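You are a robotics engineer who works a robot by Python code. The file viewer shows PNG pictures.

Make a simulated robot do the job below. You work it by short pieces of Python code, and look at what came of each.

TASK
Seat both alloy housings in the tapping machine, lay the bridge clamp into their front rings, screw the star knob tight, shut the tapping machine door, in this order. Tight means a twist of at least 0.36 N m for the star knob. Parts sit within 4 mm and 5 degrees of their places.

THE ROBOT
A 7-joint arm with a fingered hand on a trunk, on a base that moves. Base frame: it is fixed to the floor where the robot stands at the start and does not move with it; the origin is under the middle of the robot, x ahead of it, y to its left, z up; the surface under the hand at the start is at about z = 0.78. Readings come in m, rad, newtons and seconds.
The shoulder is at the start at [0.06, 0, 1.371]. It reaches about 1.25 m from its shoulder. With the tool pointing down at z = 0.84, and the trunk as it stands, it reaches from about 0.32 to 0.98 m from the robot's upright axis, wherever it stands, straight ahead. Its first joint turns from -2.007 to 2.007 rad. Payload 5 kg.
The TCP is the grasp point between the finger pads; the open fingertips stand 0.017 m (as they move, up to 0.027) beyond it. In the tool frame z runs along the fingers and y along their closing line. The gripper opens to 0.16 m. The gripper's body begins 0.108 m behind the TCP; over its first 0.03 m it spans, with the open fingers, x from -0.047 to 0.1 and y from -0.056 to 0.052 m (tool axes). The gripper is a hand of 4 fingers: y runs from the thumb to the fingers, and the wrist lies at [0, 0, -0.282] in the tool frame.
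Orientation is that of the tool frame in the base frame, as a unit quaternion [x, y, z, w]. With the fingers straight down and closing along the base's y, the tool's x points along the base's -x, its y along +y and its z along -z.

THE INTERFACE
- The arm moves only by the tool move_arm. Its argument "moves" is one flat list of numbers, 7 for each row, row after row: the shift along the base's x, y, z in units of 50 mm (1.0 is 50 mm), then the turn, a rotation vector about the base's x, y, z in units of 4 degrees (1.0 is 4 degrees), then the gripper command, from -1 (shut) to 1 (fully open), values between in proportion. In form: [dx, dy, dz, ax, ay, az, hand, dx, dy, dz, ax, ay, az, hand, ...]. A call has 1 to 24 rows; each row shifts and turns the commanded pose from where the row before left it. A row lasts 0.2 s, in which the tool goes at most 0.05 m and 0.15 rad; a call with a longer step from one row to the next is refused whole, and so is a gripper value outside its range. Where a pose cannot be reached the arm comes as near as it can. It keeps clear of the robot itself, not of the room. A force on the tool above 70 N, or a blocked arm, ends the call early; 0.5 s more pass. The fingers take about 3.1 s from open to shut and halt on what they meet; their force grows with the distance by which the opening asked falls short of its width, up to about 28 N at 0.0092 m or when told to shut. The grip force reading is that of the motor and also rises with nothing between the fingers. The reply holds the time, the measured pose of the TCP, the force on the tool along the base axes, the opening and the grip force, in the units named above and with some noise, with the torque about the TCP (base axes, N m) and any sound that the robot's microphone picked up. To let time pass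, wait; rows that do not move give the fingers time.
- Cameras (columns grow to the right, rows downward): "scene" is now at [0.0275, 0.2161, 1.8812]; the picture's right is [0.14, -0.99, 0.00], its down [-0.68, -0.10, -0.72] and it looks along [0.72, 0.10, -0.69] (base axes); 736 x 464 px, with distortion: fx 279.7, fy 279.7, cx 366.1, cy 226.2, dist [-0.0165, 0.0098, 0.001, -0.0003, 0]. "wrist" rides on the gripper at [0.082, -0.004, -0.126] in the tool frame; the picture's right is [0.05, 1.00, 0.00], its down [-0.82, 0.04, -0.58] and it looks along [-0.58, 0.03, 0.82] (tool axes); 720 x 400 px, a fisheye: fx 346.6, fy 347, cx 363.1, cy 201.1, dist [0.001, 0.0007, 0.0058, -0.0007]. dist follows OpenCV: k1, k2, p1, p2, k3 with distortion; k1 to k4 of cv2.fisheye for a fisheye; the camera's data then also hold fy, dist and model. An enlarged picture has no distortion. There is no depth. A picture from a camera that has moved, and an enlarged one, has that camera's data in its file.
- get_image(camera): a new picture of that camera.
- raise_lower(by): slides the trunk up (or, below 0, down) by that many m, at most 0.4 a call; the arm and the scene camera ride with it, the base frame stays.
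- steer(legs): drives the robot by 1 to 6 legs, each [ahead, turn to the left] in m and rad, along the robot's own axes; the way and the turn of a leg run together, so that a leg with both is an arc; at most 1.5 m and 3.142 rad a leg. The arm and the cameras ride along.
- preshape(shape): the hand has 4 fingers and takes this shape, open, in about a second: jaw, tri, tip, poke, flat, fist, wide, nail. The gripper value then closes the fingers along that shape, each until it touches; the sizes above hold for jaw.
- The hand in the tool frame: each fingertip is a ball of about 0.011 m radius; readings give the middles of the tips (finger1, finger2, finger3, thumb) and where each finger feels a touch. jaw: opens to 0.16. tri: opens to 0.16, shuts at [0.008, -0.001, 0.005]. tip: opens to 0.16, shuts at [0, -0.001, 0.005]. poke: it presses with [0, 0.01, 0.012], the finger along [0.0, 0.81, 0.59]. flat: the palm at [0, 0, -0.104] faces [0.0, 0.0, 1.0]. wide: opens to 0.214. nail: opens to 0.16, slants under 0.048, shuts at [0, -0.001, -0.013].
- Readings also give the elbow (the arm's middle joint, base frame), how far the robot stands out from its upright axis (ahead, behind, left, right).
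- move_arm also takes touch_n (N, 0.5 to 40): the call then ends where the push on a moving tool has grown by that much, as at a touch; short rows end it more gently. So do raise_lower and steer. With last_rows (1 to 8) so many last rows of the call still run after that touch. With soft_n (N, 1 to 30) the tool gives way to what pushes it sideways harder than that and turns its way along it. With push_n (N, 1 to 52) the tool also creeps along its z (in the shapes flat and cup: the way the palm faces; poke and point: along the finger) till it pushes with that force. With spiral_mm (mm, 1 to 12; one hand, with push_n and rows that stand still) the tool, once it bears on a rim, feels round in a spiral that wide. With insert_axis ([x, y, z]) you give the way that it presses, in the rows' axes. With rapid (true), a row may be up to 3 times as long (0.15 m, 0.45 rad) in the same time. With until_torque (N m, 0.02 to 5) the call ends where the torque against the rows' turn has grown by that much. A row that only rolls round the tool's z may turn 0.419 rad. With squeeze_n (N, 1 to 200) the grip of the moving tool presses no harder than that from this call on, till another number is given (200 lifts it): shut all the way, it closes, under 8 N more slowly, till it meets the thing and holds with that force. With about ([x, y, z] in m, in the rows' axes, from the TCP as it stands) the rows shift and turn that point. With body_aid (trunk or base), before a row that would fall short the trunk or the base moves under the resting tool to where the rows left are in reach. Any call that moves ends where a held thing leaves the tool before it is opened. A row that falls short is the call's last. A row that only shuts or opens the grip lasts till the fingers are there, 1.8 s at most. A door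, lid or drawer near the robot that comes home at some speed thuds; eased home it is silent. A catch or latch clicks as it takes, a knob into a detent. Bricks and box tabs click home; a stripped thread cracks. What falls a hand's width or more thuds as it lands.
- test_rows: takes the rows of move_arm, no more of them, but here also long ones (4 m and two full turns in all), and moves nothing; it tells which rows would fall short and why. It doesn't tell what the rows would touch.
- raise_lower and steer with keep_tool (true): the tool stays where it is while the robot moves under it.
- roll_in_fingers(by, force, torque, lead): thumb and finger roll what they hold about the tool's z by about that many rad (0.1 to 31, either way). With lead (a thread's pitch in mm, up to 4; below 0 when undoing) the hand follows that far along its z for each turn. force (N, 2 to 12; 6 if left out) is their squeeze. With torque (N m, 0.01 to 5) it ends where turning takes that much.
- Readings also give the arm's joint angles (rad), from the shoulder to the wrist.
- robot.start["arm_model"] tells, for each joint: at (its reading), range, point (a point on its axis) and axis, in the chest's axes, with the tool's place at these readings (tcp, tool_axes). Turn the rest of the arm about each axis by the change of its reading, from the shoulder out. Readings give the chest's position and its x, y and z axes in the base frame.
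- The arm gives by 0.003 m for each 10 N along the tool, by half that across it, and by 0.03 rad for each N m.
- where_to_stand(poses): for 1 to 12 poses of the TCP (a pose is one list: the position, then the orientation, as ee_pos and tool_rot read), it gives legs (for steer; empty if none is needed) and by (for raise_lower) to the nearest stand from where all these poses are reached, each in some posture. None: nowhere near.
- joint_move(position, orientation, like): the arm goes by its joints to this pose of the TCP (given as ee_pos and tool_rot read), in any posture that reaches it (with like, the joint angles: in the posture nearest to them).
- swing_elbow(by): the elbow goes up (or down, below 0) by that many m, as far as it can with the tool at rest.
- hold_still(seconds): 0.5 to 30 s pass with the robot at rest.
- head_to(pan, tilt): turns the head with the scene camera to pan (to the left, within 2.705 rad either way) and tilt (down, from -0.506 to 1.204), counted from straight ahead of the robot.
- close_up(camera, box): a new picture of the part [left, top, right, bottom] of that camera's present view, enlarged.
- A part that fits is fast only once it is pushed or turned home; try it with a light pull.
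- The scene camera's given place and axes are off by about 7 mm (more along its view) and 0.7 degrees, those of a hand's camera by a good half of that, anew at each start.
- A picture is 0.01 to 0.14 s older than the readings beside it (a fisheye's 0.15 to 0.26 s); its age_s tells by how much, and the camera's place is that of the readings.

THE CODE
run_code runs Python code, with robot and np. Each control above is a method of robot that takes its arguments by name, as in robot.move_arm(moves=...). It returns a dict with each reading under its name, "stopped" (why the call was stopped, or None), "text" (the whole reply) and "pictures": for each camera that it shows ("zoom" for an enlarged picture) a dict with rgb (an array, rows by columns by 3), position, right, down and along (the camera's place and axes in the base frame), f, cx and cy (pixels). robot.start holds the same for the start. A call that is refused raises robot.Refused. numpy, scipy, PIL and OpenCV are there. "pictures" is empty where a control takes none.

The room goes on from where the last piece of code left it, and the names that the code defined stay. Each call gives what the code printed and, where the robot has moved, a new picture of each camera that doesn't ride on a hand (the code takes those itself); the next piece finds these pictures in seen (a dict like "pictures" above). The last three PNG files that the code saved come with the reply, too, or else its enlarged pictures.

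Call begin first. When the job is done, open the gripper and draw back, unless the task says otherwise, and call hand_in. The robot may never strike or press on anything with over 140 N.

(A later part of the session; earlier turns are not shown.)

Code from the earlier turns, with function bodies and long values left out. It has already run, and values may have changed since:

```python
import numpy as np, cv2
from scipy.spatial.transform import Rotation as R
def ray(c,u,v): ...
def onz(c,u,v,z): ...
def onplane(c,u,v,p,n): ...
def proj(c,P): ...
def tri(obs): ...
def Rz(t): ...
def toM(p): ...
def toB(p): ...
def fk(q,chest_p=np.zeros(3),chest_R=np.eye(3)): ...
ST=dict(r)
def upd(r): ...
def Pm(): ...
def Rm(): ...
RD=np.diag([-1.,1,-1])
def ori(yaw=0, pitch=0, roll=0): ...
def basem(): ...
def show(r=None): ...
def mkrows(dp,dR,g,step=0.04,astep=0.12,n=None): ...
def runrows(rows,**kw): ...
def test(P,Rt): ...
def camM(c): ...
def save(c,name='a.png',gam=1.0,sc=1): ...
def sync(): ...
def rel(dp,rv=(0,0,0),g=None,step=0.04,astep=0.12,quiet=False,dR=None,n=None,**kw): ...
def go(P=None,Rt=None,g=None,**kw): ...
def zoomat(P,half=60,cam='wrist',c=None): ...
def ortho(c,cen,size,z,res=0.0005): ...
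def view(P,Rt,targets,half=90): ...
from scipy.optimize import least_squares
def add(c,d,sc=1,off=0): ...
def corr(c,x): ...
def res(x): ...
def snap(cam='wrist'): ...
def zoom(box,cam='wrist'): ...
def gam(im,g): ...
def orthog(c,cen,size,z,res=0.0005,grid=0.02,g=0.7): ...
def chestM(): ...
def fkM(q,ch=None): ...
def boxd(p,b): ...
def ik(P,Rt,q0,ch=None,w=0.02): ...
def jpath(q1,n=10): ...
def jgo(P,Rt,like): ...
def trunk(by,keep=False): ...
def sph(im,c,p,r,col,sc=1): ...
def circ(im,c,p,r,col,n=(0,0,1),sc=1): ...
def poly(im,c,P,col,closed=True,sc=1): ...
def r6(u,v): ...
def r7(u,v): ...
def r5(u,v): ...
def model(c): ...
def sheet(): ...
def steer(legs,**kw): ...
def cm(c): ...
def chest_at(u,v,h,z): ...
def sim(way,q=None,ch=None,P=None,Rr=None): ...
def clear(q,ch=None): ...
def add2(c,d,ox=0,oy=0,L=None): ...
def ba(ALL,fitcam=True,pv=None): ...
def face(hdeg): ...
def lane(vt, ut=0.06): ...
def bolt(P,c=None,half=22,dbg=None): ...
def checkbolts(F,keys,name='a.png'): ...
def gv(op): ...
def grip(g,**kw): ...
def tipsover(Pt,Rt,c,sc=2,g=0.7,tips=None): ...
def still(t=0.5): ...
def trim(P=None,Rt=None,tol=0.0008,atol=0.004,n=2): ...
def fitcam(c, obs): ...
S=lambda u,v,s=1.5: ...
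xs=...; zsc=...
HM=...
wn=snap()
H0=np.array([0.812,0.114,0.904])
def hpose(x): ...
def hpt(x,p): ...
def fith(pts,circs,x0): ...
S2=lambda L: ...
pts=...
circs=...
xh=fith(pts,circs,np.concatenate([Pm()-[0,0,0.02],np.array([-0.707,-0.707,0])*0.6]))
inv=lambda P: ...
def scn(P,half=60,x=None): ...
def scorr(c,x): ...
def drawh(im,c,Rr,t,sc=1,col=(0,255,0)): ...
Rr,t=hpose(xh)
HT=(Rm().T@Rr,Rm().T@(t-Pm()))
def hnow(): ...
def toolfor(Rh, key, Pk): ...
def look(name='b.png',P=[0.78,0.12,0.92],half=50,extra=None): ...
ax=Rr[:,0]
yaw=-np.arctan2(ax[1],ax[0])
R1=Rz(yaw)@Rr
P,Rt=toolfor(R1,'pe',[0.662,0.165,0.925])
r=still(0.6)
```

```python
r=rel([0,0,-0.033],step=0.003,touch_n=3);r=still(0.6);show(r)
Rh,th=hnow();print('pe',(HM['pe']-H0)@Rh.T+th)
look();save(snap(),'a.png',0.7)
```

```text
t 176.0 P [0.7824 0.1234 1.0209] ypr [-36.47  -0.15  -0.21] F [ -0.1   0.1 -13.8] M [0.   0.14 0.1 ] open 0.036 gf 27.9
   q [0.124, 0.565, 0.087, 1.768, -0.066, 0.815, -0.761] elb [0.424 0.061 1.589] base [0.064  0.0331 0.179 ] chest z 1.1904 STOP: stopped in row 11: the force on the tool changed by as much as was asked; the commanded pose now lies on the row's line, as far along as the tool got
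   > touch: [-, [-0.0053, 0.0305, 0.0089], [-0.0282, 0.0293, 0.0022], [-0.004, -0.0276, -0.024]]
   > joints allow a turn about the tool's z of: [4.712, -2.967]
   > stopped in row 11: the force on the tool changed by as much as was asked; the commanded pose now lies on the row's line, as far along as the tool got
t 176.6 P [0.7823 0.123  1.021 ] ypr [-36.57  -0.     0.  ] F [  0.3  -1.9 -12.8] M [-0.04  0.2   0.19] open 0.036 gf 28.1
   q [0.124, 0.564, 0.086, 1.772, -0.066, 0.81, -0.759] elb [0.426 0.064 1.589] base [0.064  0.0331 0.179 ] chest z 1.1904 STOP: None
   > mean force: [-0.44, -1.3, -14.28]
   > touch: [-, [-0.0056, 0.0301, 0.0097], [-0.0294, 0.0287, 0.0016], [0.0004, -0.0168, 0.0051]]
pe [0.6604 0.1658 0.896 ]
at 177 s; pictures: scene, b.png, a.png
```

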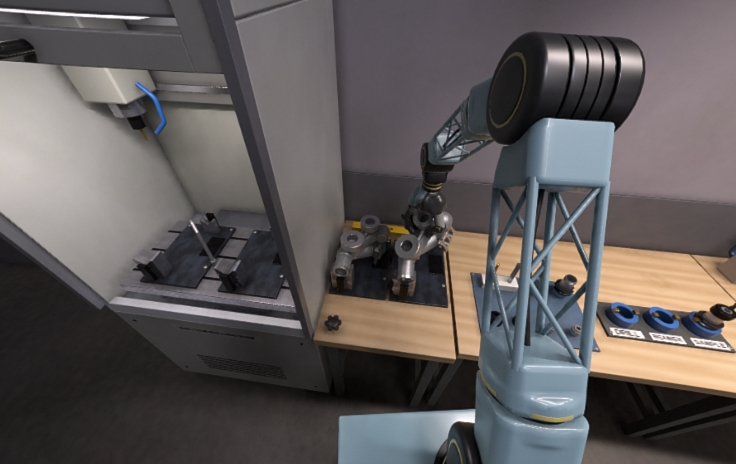

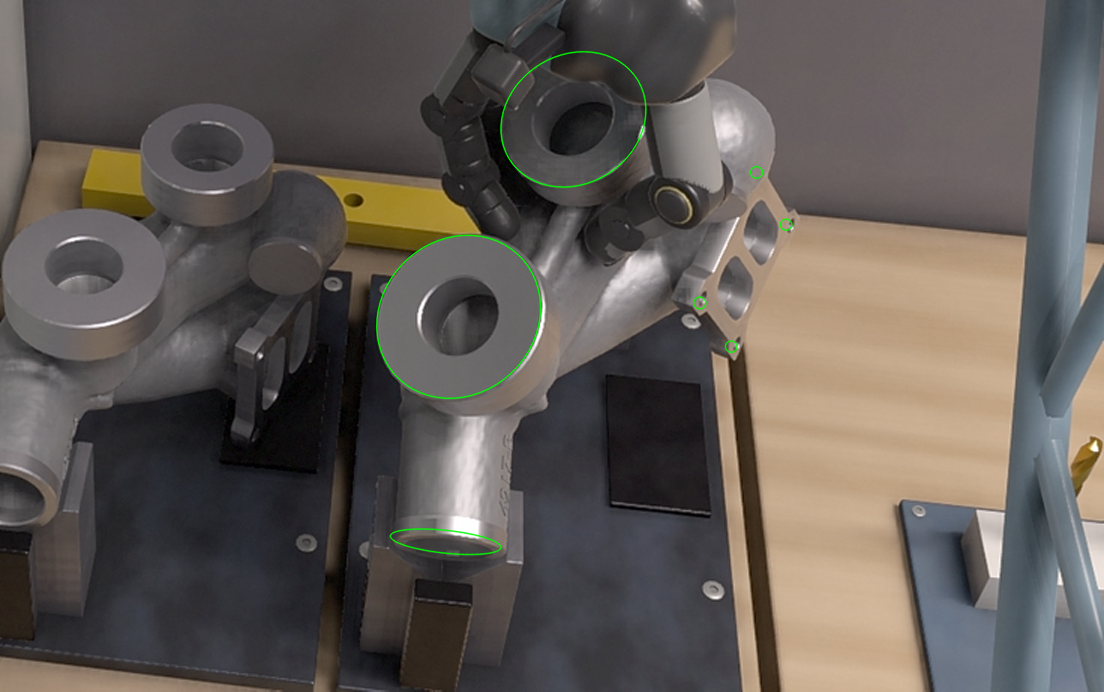

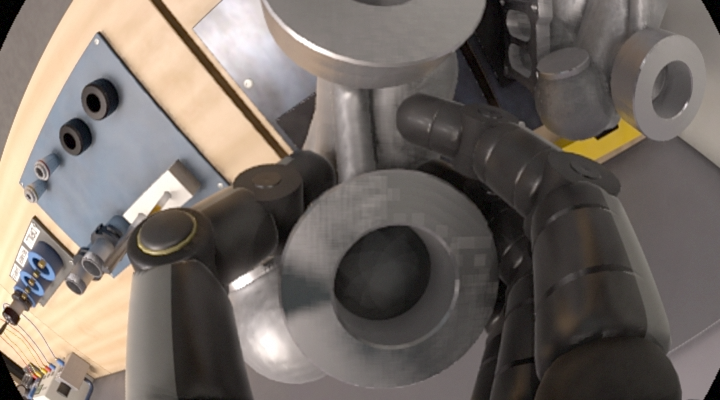

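```python
Rh0,_=hnow();rv0=R.from_matrix(Rh0).as_rotvec();print(np.degrees(rv0))
PE=[0.660,0.1645,0.8955]
way=[toolfor(R.from_rotvec(rv0*(1-s)).as_matrix(),'pe',PE) for s in np.linspace(0.1,1,10)]
sim(way[1::2])
for P,Rt in way[:5]:
    r=go(P,Rt,step=0.004,astep=0.015,quiet=True)
    print(Pm(),toM(ST['ft_force']).round(1),toM(ST['moment']).round(2),ST['opening'])
    if r.get('stopped') or abs(toM(ST['ft_force'])[:2]).max()>8: break
r=still(0.6);show(r)
look();save(snap(),'a.png',0.7)
```

```text
[-24.2511 -24.3263  -5.1546]
[0.7928 0.114  1.0057] q [ 0.21  0.64  0.14  1.69  0.01  0.9  -0.87] elb [0.45 0.04 1.57] clr 0.173 ('wrist', 'back') min|q6| 0.9 err 0.0
[0.8025 0.1079 0.9895] q [ 0.28  0.72  0.18  1.59  0.06  1.   -0.96] elb [0.48 0.01 1.54] clr 0.139 ('wrist', 'back') min|q6| 1.0 err 0.0
[0.8108 0.1033 0.972 ] q [ 0.33  0.81  0.22  1.5   0.1   1.11 -1.02] elb [ 0.51 -0.01  1.5 ] clr 0.107 ('wrist', 'back') min|q6| 1.11 err 0.0
[0.8176 0.1004 0.9536] q [ 0.37  0.9   0.24  1.39  0.14  1.22 -1.08] elb [ 0.53 -0.03  1.47] clr 0.077 ('wrist', 'back') min|q6| 1.22 err 0.0
[0.8229 0.0991 0.9345] q [ 0.39  1.    0.27  1.28  0.16  1.34 -1.11] elb [ 0.56 -0.04  1.42] clr 0.05 ('wrist', 'back') min|q6| 1.34 err 0.0
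[0.7879 0.1159 1.0142] [  0.7  -0.4 -12. ] [0.07 0.12 0.03] 0.0361
[0.7941 0.1122 1.0078] [  0.   -0.4 -12.3] [0.05 0.24 0.18] 0.0361
[0.798  0.1088 0.9989] [ -0.4  -0.7 -12.8] [0.03 0.15 0.1 ] 0.0365
[0.8035 0.107  0.9909] [  0.6  -2.6 -10.9] [0.01 0.28 0.16] 0.0357
[0.8063 0.1049 0.9816] [  0.9  -2.5 -11.6] [-0.03  0.27  0.24] 0.0357
t 183.7 P [0.8061 0.1049 0.9819] ypr [-33.86 -16.83   2.98] F [  0.5  -2.6 -10.9] M [-0.06  0.23  0.23] open 0.0357 gf 27.9
   q [0.307, 0.761, 0.201, 1.545, 0.086, 1.058, -0.993] elb [0.496 0.002 1.521] base [0.064  0.0331 0.179 ] chest z 1.1904 STOP: None
   > mean force: [0.83, -2.88, -10.95]
   > touch: [-, [-0.0021, 0.0429, -0.0314], [-0.0287, 0.0278, 0.0019], [0.0007, -0.0174, 0.0052]]
at 184 s; pictures: scene, b.png, a.png
```

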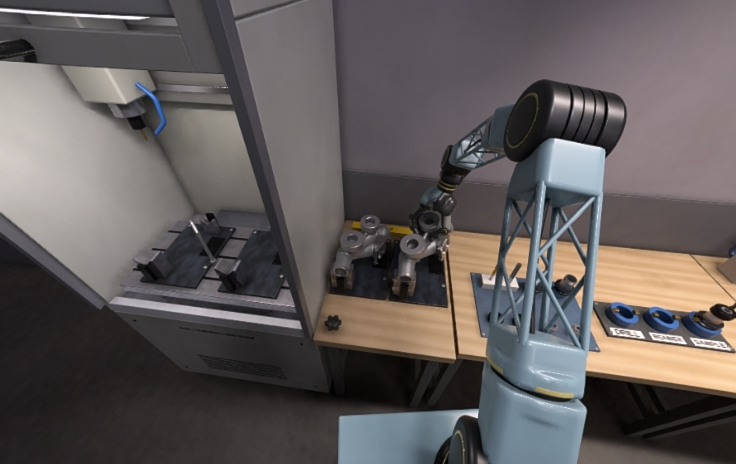

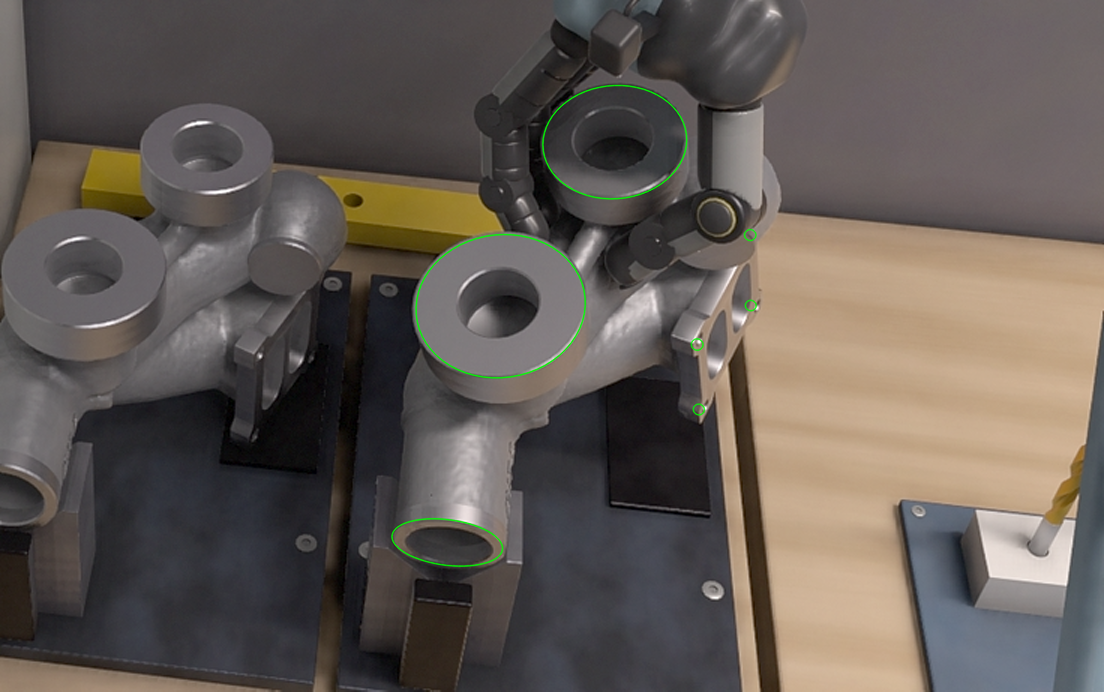

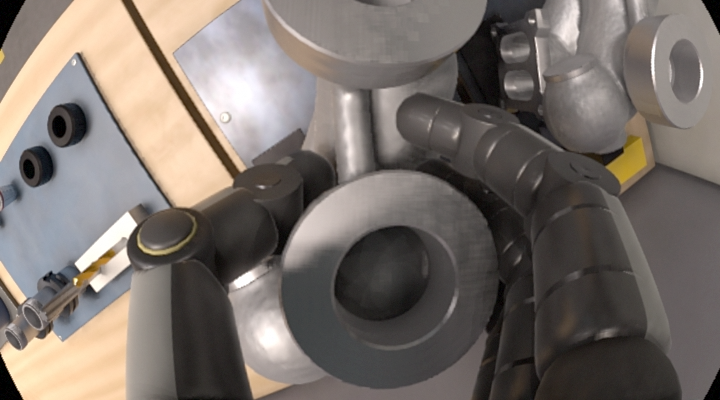

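```python
PE=[0.6575,0.1632,0.896]
for s in (0.6,0.7,0.8,0.88):
    P,Rt=toolfor(R.from_rotvec(rv0*(1-s)).as_matrix(),'pe',PE)
    r=go(P,Rt,step=0.004,astep=0.015,quiet=True)
    print(Pm(),toM(ST['ft_force']).round(1),toM(ST['moment']).round(2),ST['opening'])
    if r.get('stopped') or abs(toM(ST['ft_force'])[:2]).max()>8 or ST['ft_force'][2]>-4: break
r=still(0.6);show(r)
look();save(snap(),'a.png',0.7)
```

```text
[0.8093 0.1029 0.9727] [  0.7  -1.3 -10.2] [0.01 0.28 0.23] 0.0366
[0.8128 0.0995 0.9627] [ -0.8  -1.  -11.6] [0.03 0.28 0.26] 0.0366
[0.8164 0.0999 0.954 ] [  0.1  -2.5 -11.4] [0.02 0.24 0.29] 0.0366
[0.8178 0.0978 0.9462] [  2.   -2.5 -10.4] [0.01 0.19 0.27] 0.0366
t 189.6 P [0.8178 0.0978 0.9461] ypr [-30.7  -29.6    6.21] F [  0.8  -2.4 -11.6] M [0.04 0.22 0.27] open 0.0366 gf 28.1
   q [0.382, 0.937, 0.255, 1.36, 0.148, 1.262, -1.093] elb [ 0.544 -0.033  1.452] base [0.064  0.0331 0.179 ] chest z 1.1904 STOP: None
   > mean force: [0.32, -2.06, -11.3]
   > touch: [-, [-0.0035, 0.0288, 0.008], [-0.0295, 0.0281, 0.0021], [0.001, -0.017, 0.0042]]
at 190 s; pictures: scene, b.png, a.png
```

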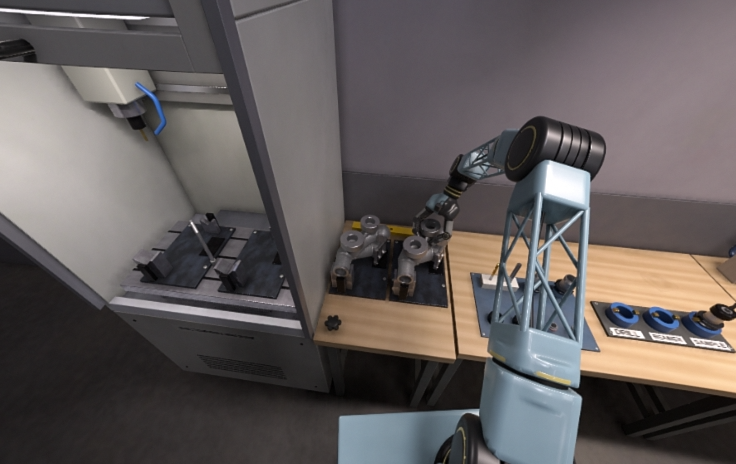

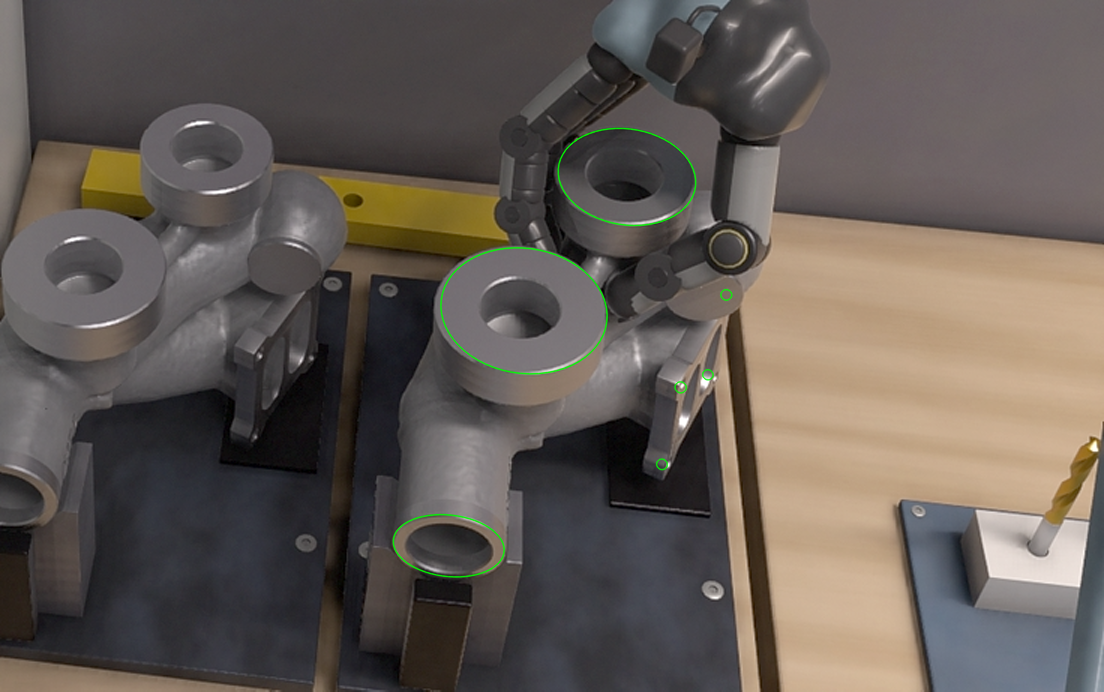

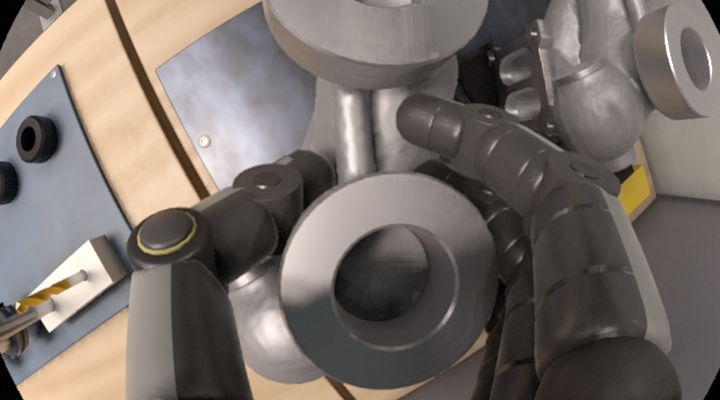

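```python
PE=[0.657,0.1628,0.896]
for s in (0.92,0.96,1.0):
    P,Rt=toolfor(R.from_rotvec(rv0*(1-s)).as_matrix(),'pe',PE)
    r=go(P,Rt,step=0.002,astep=0.01,quiet=True);still()
    print(Pm(),toM(ST['ft_force']).round(1),toM(ST['moment']).round(2),ST['opening'])
    if r.get('stopped') or abs(toM(ST['ft_force'])[:2]).max()>8 or ST['ft_force'][2]>-3: break
for i in range(4):
    if ST['ft_force'][2]>-2: break
    rel([0,0,-0.002],quiet=True);still();print(Pm(),toM(ST['ft_force']).round(1),toM(ST['moment']).round(2),ST['opening'])
look(extra=(np.eye(3),H0));save(snap(),'a.png',0.7)
```

```text
[0.8181 0.0976 0.9445] [  0.7  -1.7 -10.5] [0.04 0.21 0.18] 0.0366
[0.8204 0.0974 0.9397] [  1.6  -1.3 -10.3] [0.02 0.2  0.23] 0.036
[0.8197 0.0978 0.9363] [ 1.7  1.7 -6. ] [ 0.27 -0.03  0.37] 0.0361
[0.8198 0.098  0.9358] [ 1.3  2.3 -4. ] [0.32 0.04 0.36] 0.0361
[0.8209 0.0989 0.9357] [ 2.5  3.7 -1.5] [ 0.41 -0.01  0.48] 0.0364
at 196 s; pictures: scene, b.png, a.png
```

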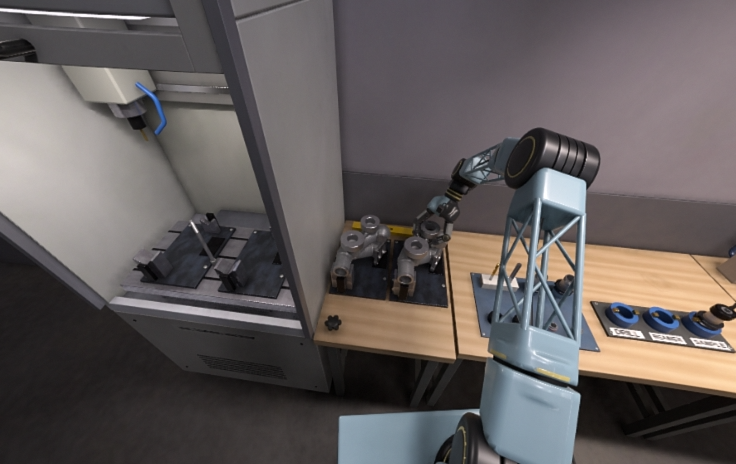

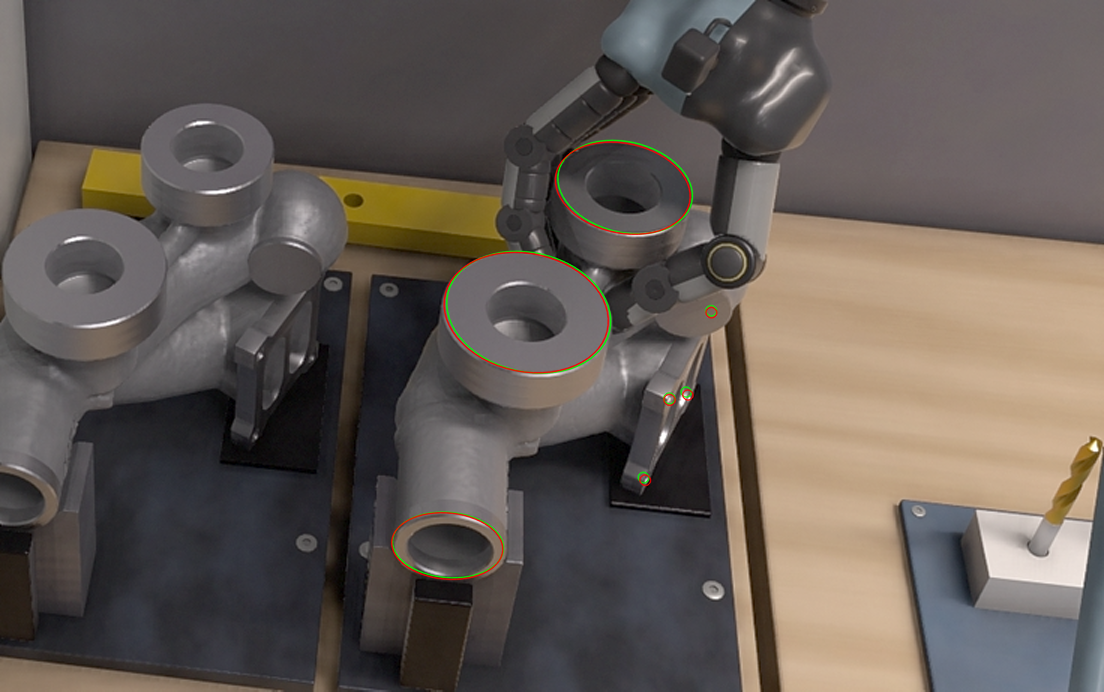

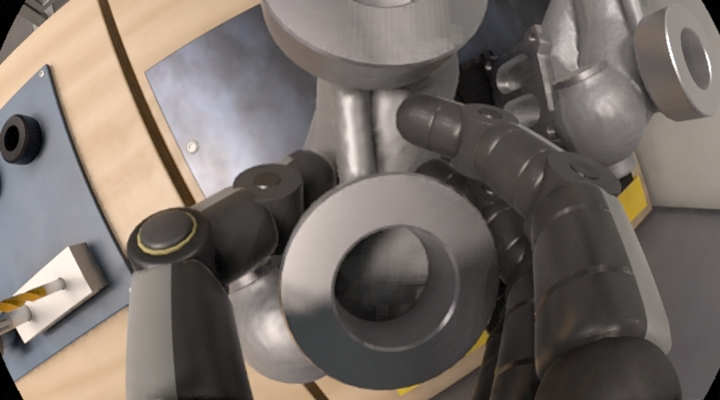

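```python
r=grip(gv(0.10));r=still(0.8);show(r);sync()
r=rel(-0.07*Rm()[:,2],step=0.01,touch_n=4)
r=rel([0,0,0.05],step=0.02,touch_n=4) if not r.get('stopped') else r
HT=(Rm().T,Rm().T@(H0-Pm()))
look()
```

```text
t 199.8 P [0.8195 0.0968 0.9341] ypr [-27.54 -33.65   9.15] F [ 0.2  0.1 -0.7] M [0.02 0.02 0.05] open 0.0998 gf 0.1
   q [0.408, 1.0, 0.281, 1.299, 0.166, 1.328, -1.14] elb [ 0.552 -0.044  1.425] base [0.064  0.0331 0.179 ] chest z 1.1919 STOP: None
   > mean force: [0.12, -0.07, -0.23]
t 203.1 P [0.8481 0.0679 0.9895] ypr [-29.32 -33.51   7.78] F [0.4 0.2 0.3] M [ 0.   -0.01  0.01] open 0.0998 gf 0.0
   q [0.419, 0.988, 0.269, 1.176, 0.157, 1.461, -1.11] elb [ 0.551 -0.052  1.432] base [0.064  0.0331 0.179 ] chest z 1.1919 STOP: None
   > joints allow a turn about the tool's z of: [4.538, -2.443]
t 205.6 P [0.8495 0.0712 1.0406] ypr [-29.19 -33.52   7.82] F [-0.2  0.1 -0.5] M [ 0.01 -0.02  0.02] open 0.0998 gf 0.1
   q [0.419, 0.935, 0.278, 1.159, 0.164, 1.525, -1.086] elb [ 0.538 -0.051  1.457] base [0.064  0.0331 0.179 ] chest z 1.1919 STOP: None
   > joints allow a turn about the tool's z of: [4.538, -2.618]
at 206 s; pictures: scene, b.png
```

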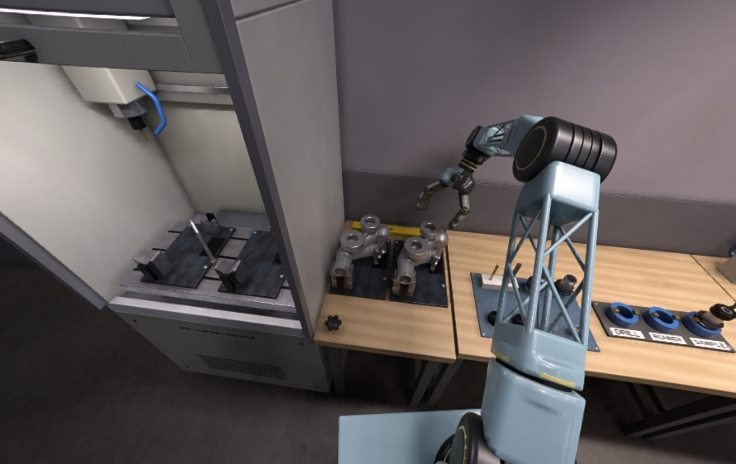

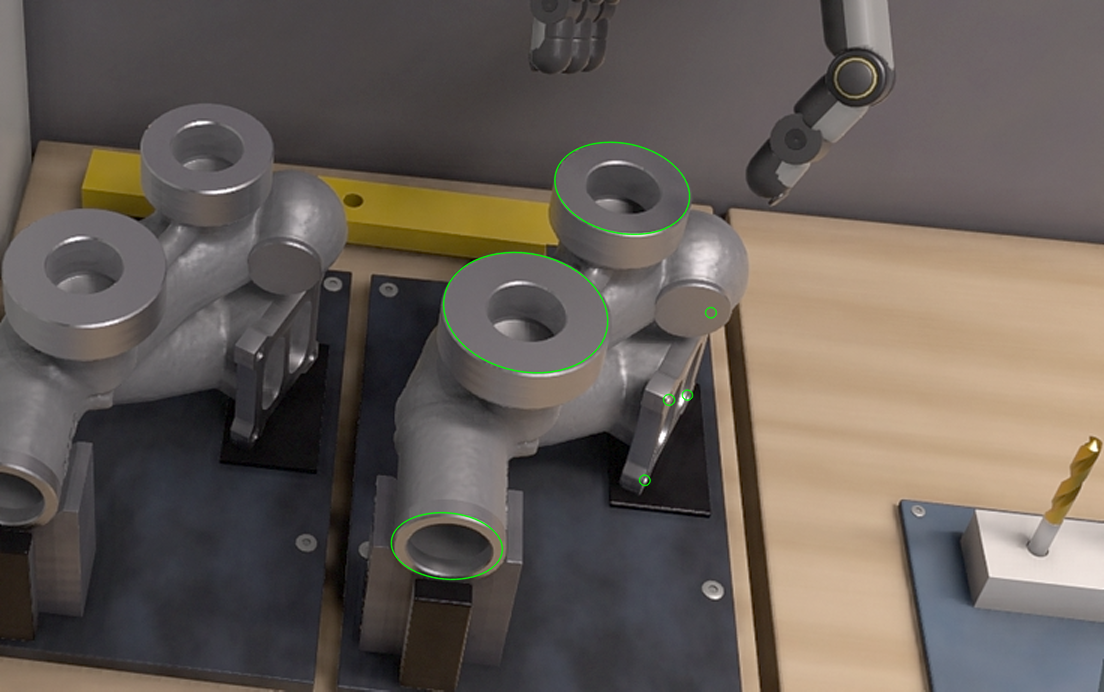

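```python
GR=np.array([0.8066,0.1208,0.893]);RG=ori(-43,0)
go(GR+[0,0,0.14],RG,g=gv(0.098));still();trim()
r=go(GR+[0,0,0.05],RG,touch_n=4,step=0.02)
if not r.get('stopped'): r=go(GR,RG,touch_n=3,step=0.005)
still();show()
if not r.get('stopped'):
    r=grip(-1,squeeze_n=8);r=still(1.0);show(r);print(ST['fingertips'])
HT=(Rm().T,Rm().T@(H0-Pm()))
look();wg0=snap();save(wg0,'a.png',0.7)
```

```text
t 207.4 P [0.8062 0.1219 1.0325] ypr [-44.73   0.33  -0.33] F [-0.2 -0.7 -0.3] M [0.03 0.04 0.02] open 0.0987 gf 0.0
   q [0.117, 0.59, 0.077, 1.695, -0.068, 0.86, -0.62] elb [0.433 0.065 1.581] base [0.064  0.0331 0.179 ] chest z 1.1919 STOP: None
   > joints allow a turn about the tool's z of: [4.538, -3.142]
t 214.2 P [0.8043 0.1201 0.9427] ypr [-42.98  -0.1   -0.06] F [0.3 0.1 0.1] M [-0.02  0.02  0.01] open 0.0987 gf 0.0
   q [0.124, 0.7, 0.08, 1.73, -0.08, 0.716, -0.646] elb [0.475 0.065 1.546] base [0.064  0.0331 0.179 ] chest z 1.1919 STOP: None
   > joints allow a turn about the tool's z of: [4.538, -3.142]
t 216.7 P [0.8057 0.1205 0.8946] ypr [-42.98  -0.2   -0.11] F [ 0.3 -1.1 -0.2] M [0.05 0.04 0.02] open 0.0987 gf 0.0
   q [0.119, 0.773, 0.075, 1.728, -0.087, 0.646, -0.639] elb [0.5   0.067 1.517] base [0.064  0.0331 0.179 ] chest z 1.1919 STOP: None
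   > touch: [-, -, -, [0.0128, -0.0482, -0.0825]]
   > joints allow a turn about the tool's z of: [4.538, -3.142]
t 217.2 P [0.8058 0.1205 0.8947] ypr [-42.98  -0.16   0.04] F [-0.3 -0.1  0.9] M [-0.01  0.05  0.  ] open 0.0987 gf 0.1
   q [0.119, 0.773, 0.075, 1.728, -0.087, 0.646, -0.639] elb [0.501 0.067 1.519] base [0.064  0.0331 0.179 ] chest z 1.1919 STOP: None
t 220.5 P [0.8059 0.1207 0.8942] ypr [-42.73  -0.06   0.1 ] F [ 2.8 -0.8  0.1] M [0.24 0.11 0.09] open 0.0538 gf 7.8
   q [0.12, 0.773, 0.077, 1.726, -0.087, 0.646, -0.644] elb [0.501 0.067 1.519] base [0.0641 0.0331 0.179 ] chest z 1.1919 STOP: None
   > mean force: [1.64, -1.12, 0.09]
   > touch: [[0.031, 0.0281, 0.0052], [0.0, 0.0272, 0.006], [-0.0289, 0.0256, 0.0052], [0.0024, -0.0311, 0.0048]]
[[0.0306, 0.0367, 0.0057], [0.0002, 0.0355, 0.0066], [-0.0306, 0.0354, 0.0063], [0.0001, -0.0408, 0.0055]]
at 221 s; pictures: scene, b.png, a.png
```

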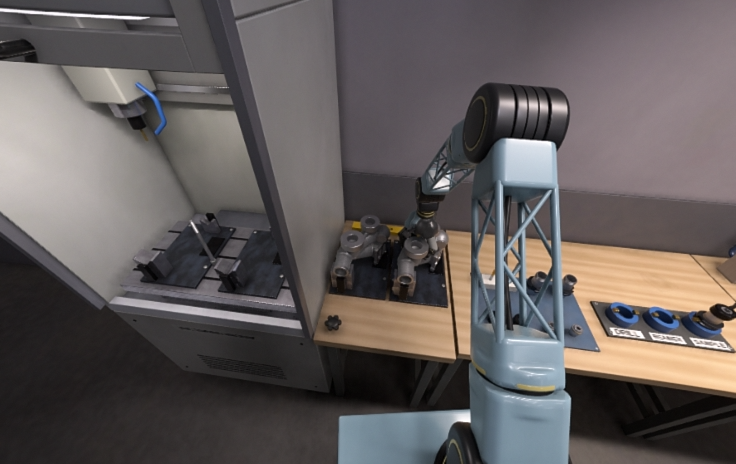

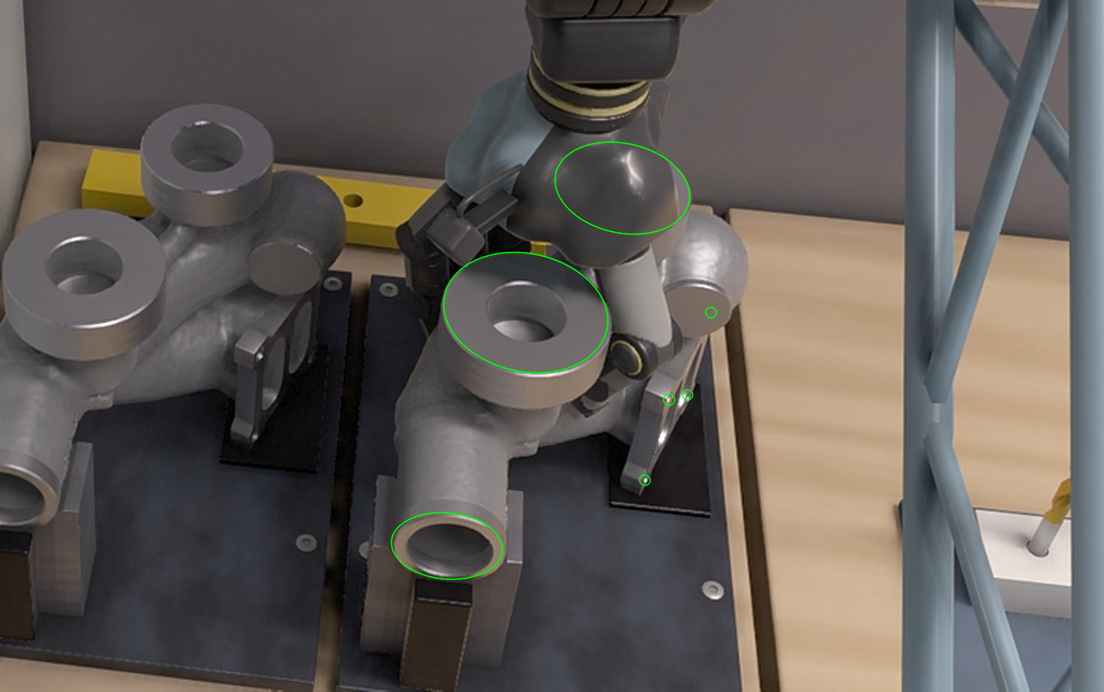

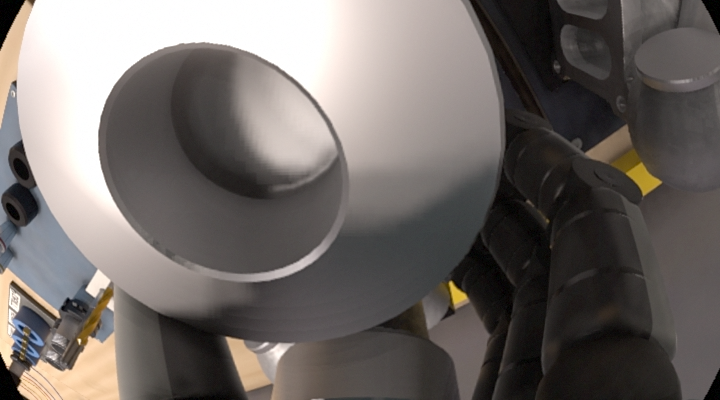

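```python
def touches():
    for l in ST['text'].split('\n'):
        if l.startswith('touch'): return l
def meanF(r):
    for l in r['text'].split('\n'):
        if l.startswith('mean force'): return toM(eval(l.split(':')[1]))
    return toM(r['ft_force'])
def meanM(n=6):
    return np.mean([toM(still(0.5)['moment']) for i in range(n)],0)
for i in range(8):
    rel([0,0,0.0012],quiet=True);r=still(0.6)
    print(Pm(),meanF(r).round(1),toM(ST['moment']).round(2),ST['opening'],ST['gripper_force'],touches())
look();save(snap(),'a.png',0.7)
```

```text
[0.8058 0.1207 0.8943] [ 3.2 -0.2 -1.8] [0.19 0.06 0.07] 0.0538 8.2 touch: [[0.031, 0.0284, 0.006], [-0.0004, 0.0267, 0.0064], [-0.0295, 0.027, 0.0064], [0.0021, -0.031, 0.0052]]
[0.8058 0.1207 0.8945] [ 3.2 -0.1 -4.3] [0.21 0.07 0.15] 0.0538 8.1 touch: [[0.0316, 0.0278, 0.0063], [-0.0002, 0.0267, 0.0063], [-0.0292, 0.0276, 0.0057], [0.0018, -0.0313, 0.0051]]
[0.8063 0.1212 0.8943] [ 3.5 -0.5 -6. ] [0.18 0.07 0.16] 0.0536 7.8 touch: [[0.0317, 0.028, 0.0068], [0.0002, 0.0268, 0.0056], [-0.0286, 0.0271, 0.0059], [0.003, -0.0313, 0.0044]]
[0.8059 0.1216 0.8958] [ 2.9  0.1 -6.4] [0.16 0.07 0.12] 0.053 8.2 touch: [[0.0306, 0.0282, 0.0062], [-0.0002, 0.0271, 0.0064], [-0.0287, 0.0273, 0.0061], [0.0017, -0.031, 0.0046]]
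[0.8061 0.1199 0.8974] [ 3.1  0.2 -6.4] [0.12 0.05 0.08] 0.053 8.0 touch: [[0.0308, 0.0277, 0.0059], [-0.0002, 0.0274, 0.0052], [-0.0286, 0.0267, 0.0057], [0.0027, -0.0305, 0.0043]]
[0.8059 0.1206 0.8992] [ 3.4 -0.5 -6.4] [0.02 0.01 0.06] 0.0534 8.3 touch: [[0.0306, 0.0279, 0.0055], [0.0003, 0.0285, 0.0063], [-0.0287, 0.0268, 0.0061], [0.002, -0.029, 0.0052]]
[0.8062 0.1222 0.9005] [ 3.6  0.  -6.4] [0.04 0.   0.05] 0.0534 7.7 touch: [[0.0318, 0.0281, 0.0063], [0.0002, 0.0282, 0.0065], [-0.0287, 0.0283, 0.006], [0.0016, -0.0301, 0.0055]]
[0.8052 0.1208 0.9012] [ 3.2 -0.3 -6.5] [ 0.03 -0.03  0.02] 0.0534 7.8 touch: [[0.031, 0.0282, 0.0068], [0.0002, 0.0282, 0.0058], [-0.0296, 0.0254, 0.0057], [0.0024, -0.0305, 0.0053]]
at 229 s; pictures: scene, b.png, a.png
```

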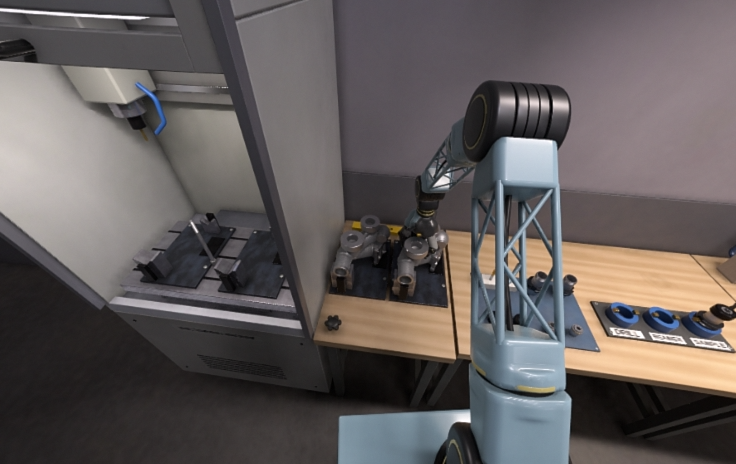

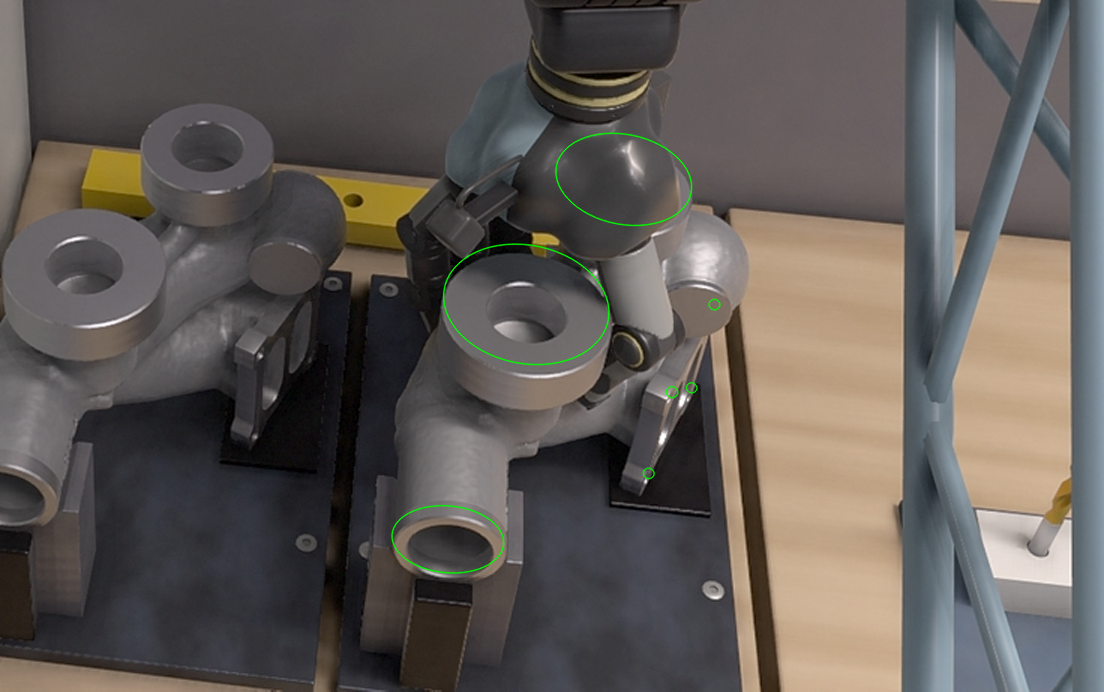

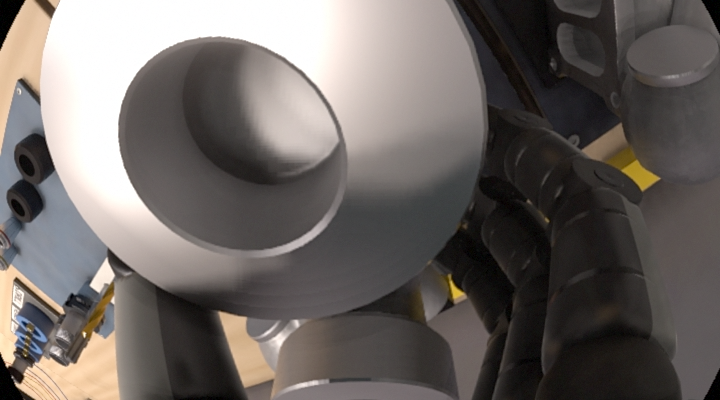

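```python
r=grip(gv(0.10));still();sync()
r=go(np.array([0.807,0.12,1.04]),ori(-43,0),step=0.02,touch_n=4)
Rr,t=hpose(xh)
MR=Rr.T@wn['R'];MP=(wn['P']-t)@Rr+H0   # tool pose for the seated bench-R housing
e=R.from_matrix(MR@RD.T).as_euler('ZYX',degrees=True);print(MP,e)
pre=MP-0.07*MR[:,2]
go(pre+[0,0,0.05],MR);still();trim()
r=go(pre,MR,step=0.02,touch_n=4)
if not r.get('stopped'): r=go(MP,MR,step=0.01,touch_n=3)
still();trim();show();print(touches())
HT=(Rm().T,Rm().T@(H0-Pm()))
look();save(np.vstack([gam(snap()['rgb'],0.7),gam(wn['rgb'],0.7)]),'a.png')
```

```text
t 237.9 P [0.8075 0.1198 1.0406] ypr [-42.89  -0.16   0.04] F [ 0.4 -0.3 -0.5] M [-0.06  0.   -0.02] open 0.0987 gf 0.0
   q [0.141, 0.579, 0.098, 1.688, -0.065, 0.876, -0.661] elb [0.431 0.06  1.585] base [0.064  0.0331 0.179 ] chest z 1.1919 STOP: None
   > joints allow a turn about the tool's z of: [4.538, -3.142]
[0.8203 0.0995 0.935 ] [-29.0141  33.6221   7.4225]
t 239.6 P [0.848  0.073  1.0463] ypr [-28.89 -33.83   7.51] F [-0.5  0.4  0.4] M [0.05 0.01 0.  ] open 0.0988 gf 0.0
   q [0.419, 0.937, 0.283, 1.148, 0.159, 1.543, -1.082] elb [ 0.539 -0.048  1.452] base [0.064  0.0331 0.179 ] chest z 1.1919 STOP: None
   > joints allow a turn about the tool's z of: [4.538, -2.618]
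t 244.7 P [0.8506 0.0747 0.9903] ypr [-29.02 -33.9    7.59] F [ 0.  -0.4 -0.7] M [ 0.01  0.01 -0.02] open 0.0988 gf 0.0
   q [0.414, 0.998, 0.279, 1.154, 0.15, 1.48, -1.1] elb [ 0.552 -0.05   1.428] base [0.064  0.0331 0.179 ] chest z 1.1919 STOP: None
   > joints allow a turn about the tool's z of: [4.538, -2.443]
t 247.9 P [0.8208 0.1004 0.9332] ypr [-28.9  -33.9    7.63] F [ 0.   0.  -0.1] M [-0.03  0.   -0.03] open 0.0988 gf 0.0
   q [0.401, 1.007, 0.284, 1.285, 0.154, 1.339, -1.107] elb [ 0.555 -0.043  1.423] base [0.064  0.0331 0.179 ] chest z 1.1919 STOP: None
   > joints allow a turn about the tool's z of: [4.538, -2.618]
t 250.7 P [0.8216 0.0993 0.9352] ypr [-29.02 -33.9    7.59] F [0.3 0.1 0. ] M [-0.01  0.02 -0.01] open 0.0988 gf 0.0
   q [0.403, 1.004, 0.284, 1.288, 0.152, 1.337, -1.108] elb [ 0.557 -0.046  1.423] base [0.064  0.0331 0.179 ] chest z 1.1919 STOP: None
None
at 251 s; pictures: scene, b.png, a.png
```

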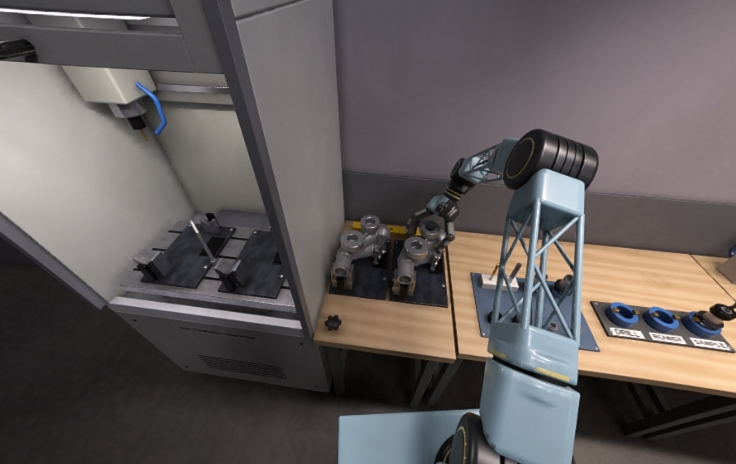

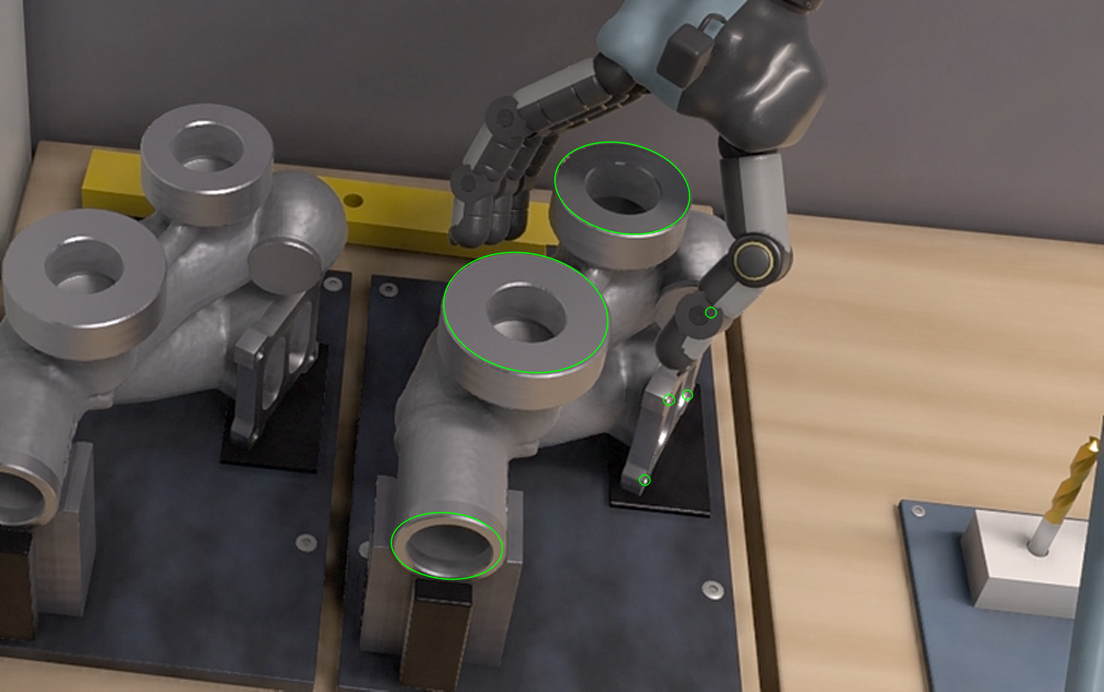

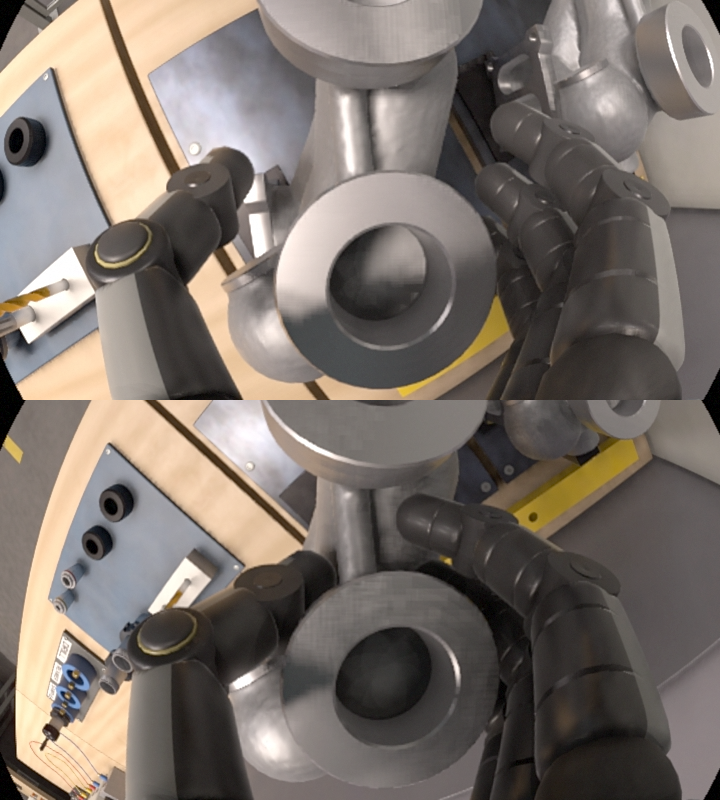

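```python
r=grip(-1,squeeze_n=10);r=still(1.0);r=still(1.0);show(r);print(ST['fingertips'])
wa=snap()
for i in range(8):
    rel([0,0,0.0015],quiet=True);r=still(0.6)
    print(Pm(),meanF(r).round(1),toM(ST['moment']).round(2),ST['opening'],ST['gripper_force'],touches())
look();save(np.vstack([gam(wa['rgb'],0.7),gam(snap()['rgb'],0.7)]),'a.png')
```

```text
t 256.2 P [0.8203 0.099  0.9364] ypr [-28.89 -33.92   8.  ] F [-1.1 -0.1  1.4] M [ 0.19 -0.09 -0.06] open 0.0294 gf 10.1
   q [0.407, 1.004, 0.286, 1.292, 0.155, 1.335, -1.112] elb [ 0.554 -0.047  1.426] base [0.064  0.0331 0.179 ] chest z 1.1919 STOP: None
   > mean force: [-1.2, 0.37, 1.79]
   > touch: [[0.0295, 0.0, 0.0103], [-0.006, 0.0282, 0.017], [-0.0287, 0.0287, 0.0032], [-0.0043, -0.0285, -0.0223]]
[[0.0305, 0.007, 0.0056], [0.0012, 0.0281, 0.0062], [-0.0304, 0.0352, 0.0071], [-0.0003, -0.0283, 0.0035]]
[0.8203 0.099  0.9366] [-0.7 -0.3 -2.1] [ 0.15 -0.06 -0.03] 0.0294 10.0 touch: [[0.0296, -0.0001, 0.0108], [-0.0057, 0.028, 0.016], [-0.0283, 0.0278, 0.0028], [-0.0038, -0.0281, -0.023]]
[0.82   0.0994 0.936 ] [-0.4 -0.7 -8.2] [ 0.09  0.04 -0.02] 0.0293 9.8 touch: [[0.0322, 0.0025, 0.0099], [-0.0048, 0.0289, 0.0084], [-0.0289, 0.0288, 0.0033], [-0.005, -0.0283, -0.0219]]
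[0.8203 0.0987 0.937 ] [ -0.7   0.9 -10. ] [0.05 0.07 0.05] 0.0289 10.0 touch: [[0.0389, 0.0048, 0.0101], [-0.0029, 0.042, -0.0284], [-0.0293, 0.0282, 0.0029], [-0.0052, -0.0283, -0.0219]]
[0.82   0.0989 0.9393] [ -1.2   0.1 -10.7] [-0.01  0.08  0.07] 0.0292 9.7 touch: [[0.0383, 0.0048, 0.011], [-0.0024, 0.0307, -0.0096], [-0.0291, 0.0282, 0.0039], [-0.006, -0.0293, -0.0202]]
[0.8199 0.0987 0.9395] [ -0.9   0.2 -12.1] [0.01 0.04 0.07] 0.0294 10.1 touch: [[0.0365, 0.0068, 0.0127], [-0.0008, 0.0311, -0.0084], [-0.0317, 0.0281, 0.0036], [-0.0062, -0.029, -0.0199]]
[0.8201 0.1003 0.9391] [  0.3   0.1 -13.2] [-0.09 -0.01  0.02] 0.0294 9.7 touch: [[0.0369, 0.0087, 0.013], [-0.0018, 0.0307, -0.0088], [-0.0305, 0.028, 0.0034], [-0.0066, -0.0297, -0.0203]]
[0.8219 0.0996 0.9418] [ -0.7   0.2 -14.3] [-0.13 -0.11  0.04] 0.029 9.8 touch: [[0.037, 0.0084, 0.0134], [-0.0021, 0.0306, -0.0091], [-0.0302, 0.0283, 0.0043], [-0.0059, -0.0292, -0.0198]]
[0.821  0.0979 0.9424] [ -1.4  -0.1 -15.2] [-0.12 -0.15  0.01] 0.0293 9.9 touch: [[0.0369, 0.0082, 0.0138], [-0.001, 0.0316, -0.0101], [-0.0303, 0.0287, 0.003], [-0.0059, -0.0286, -0.0199]]
at 265 s; pictures: scene, b.png, a.png
```

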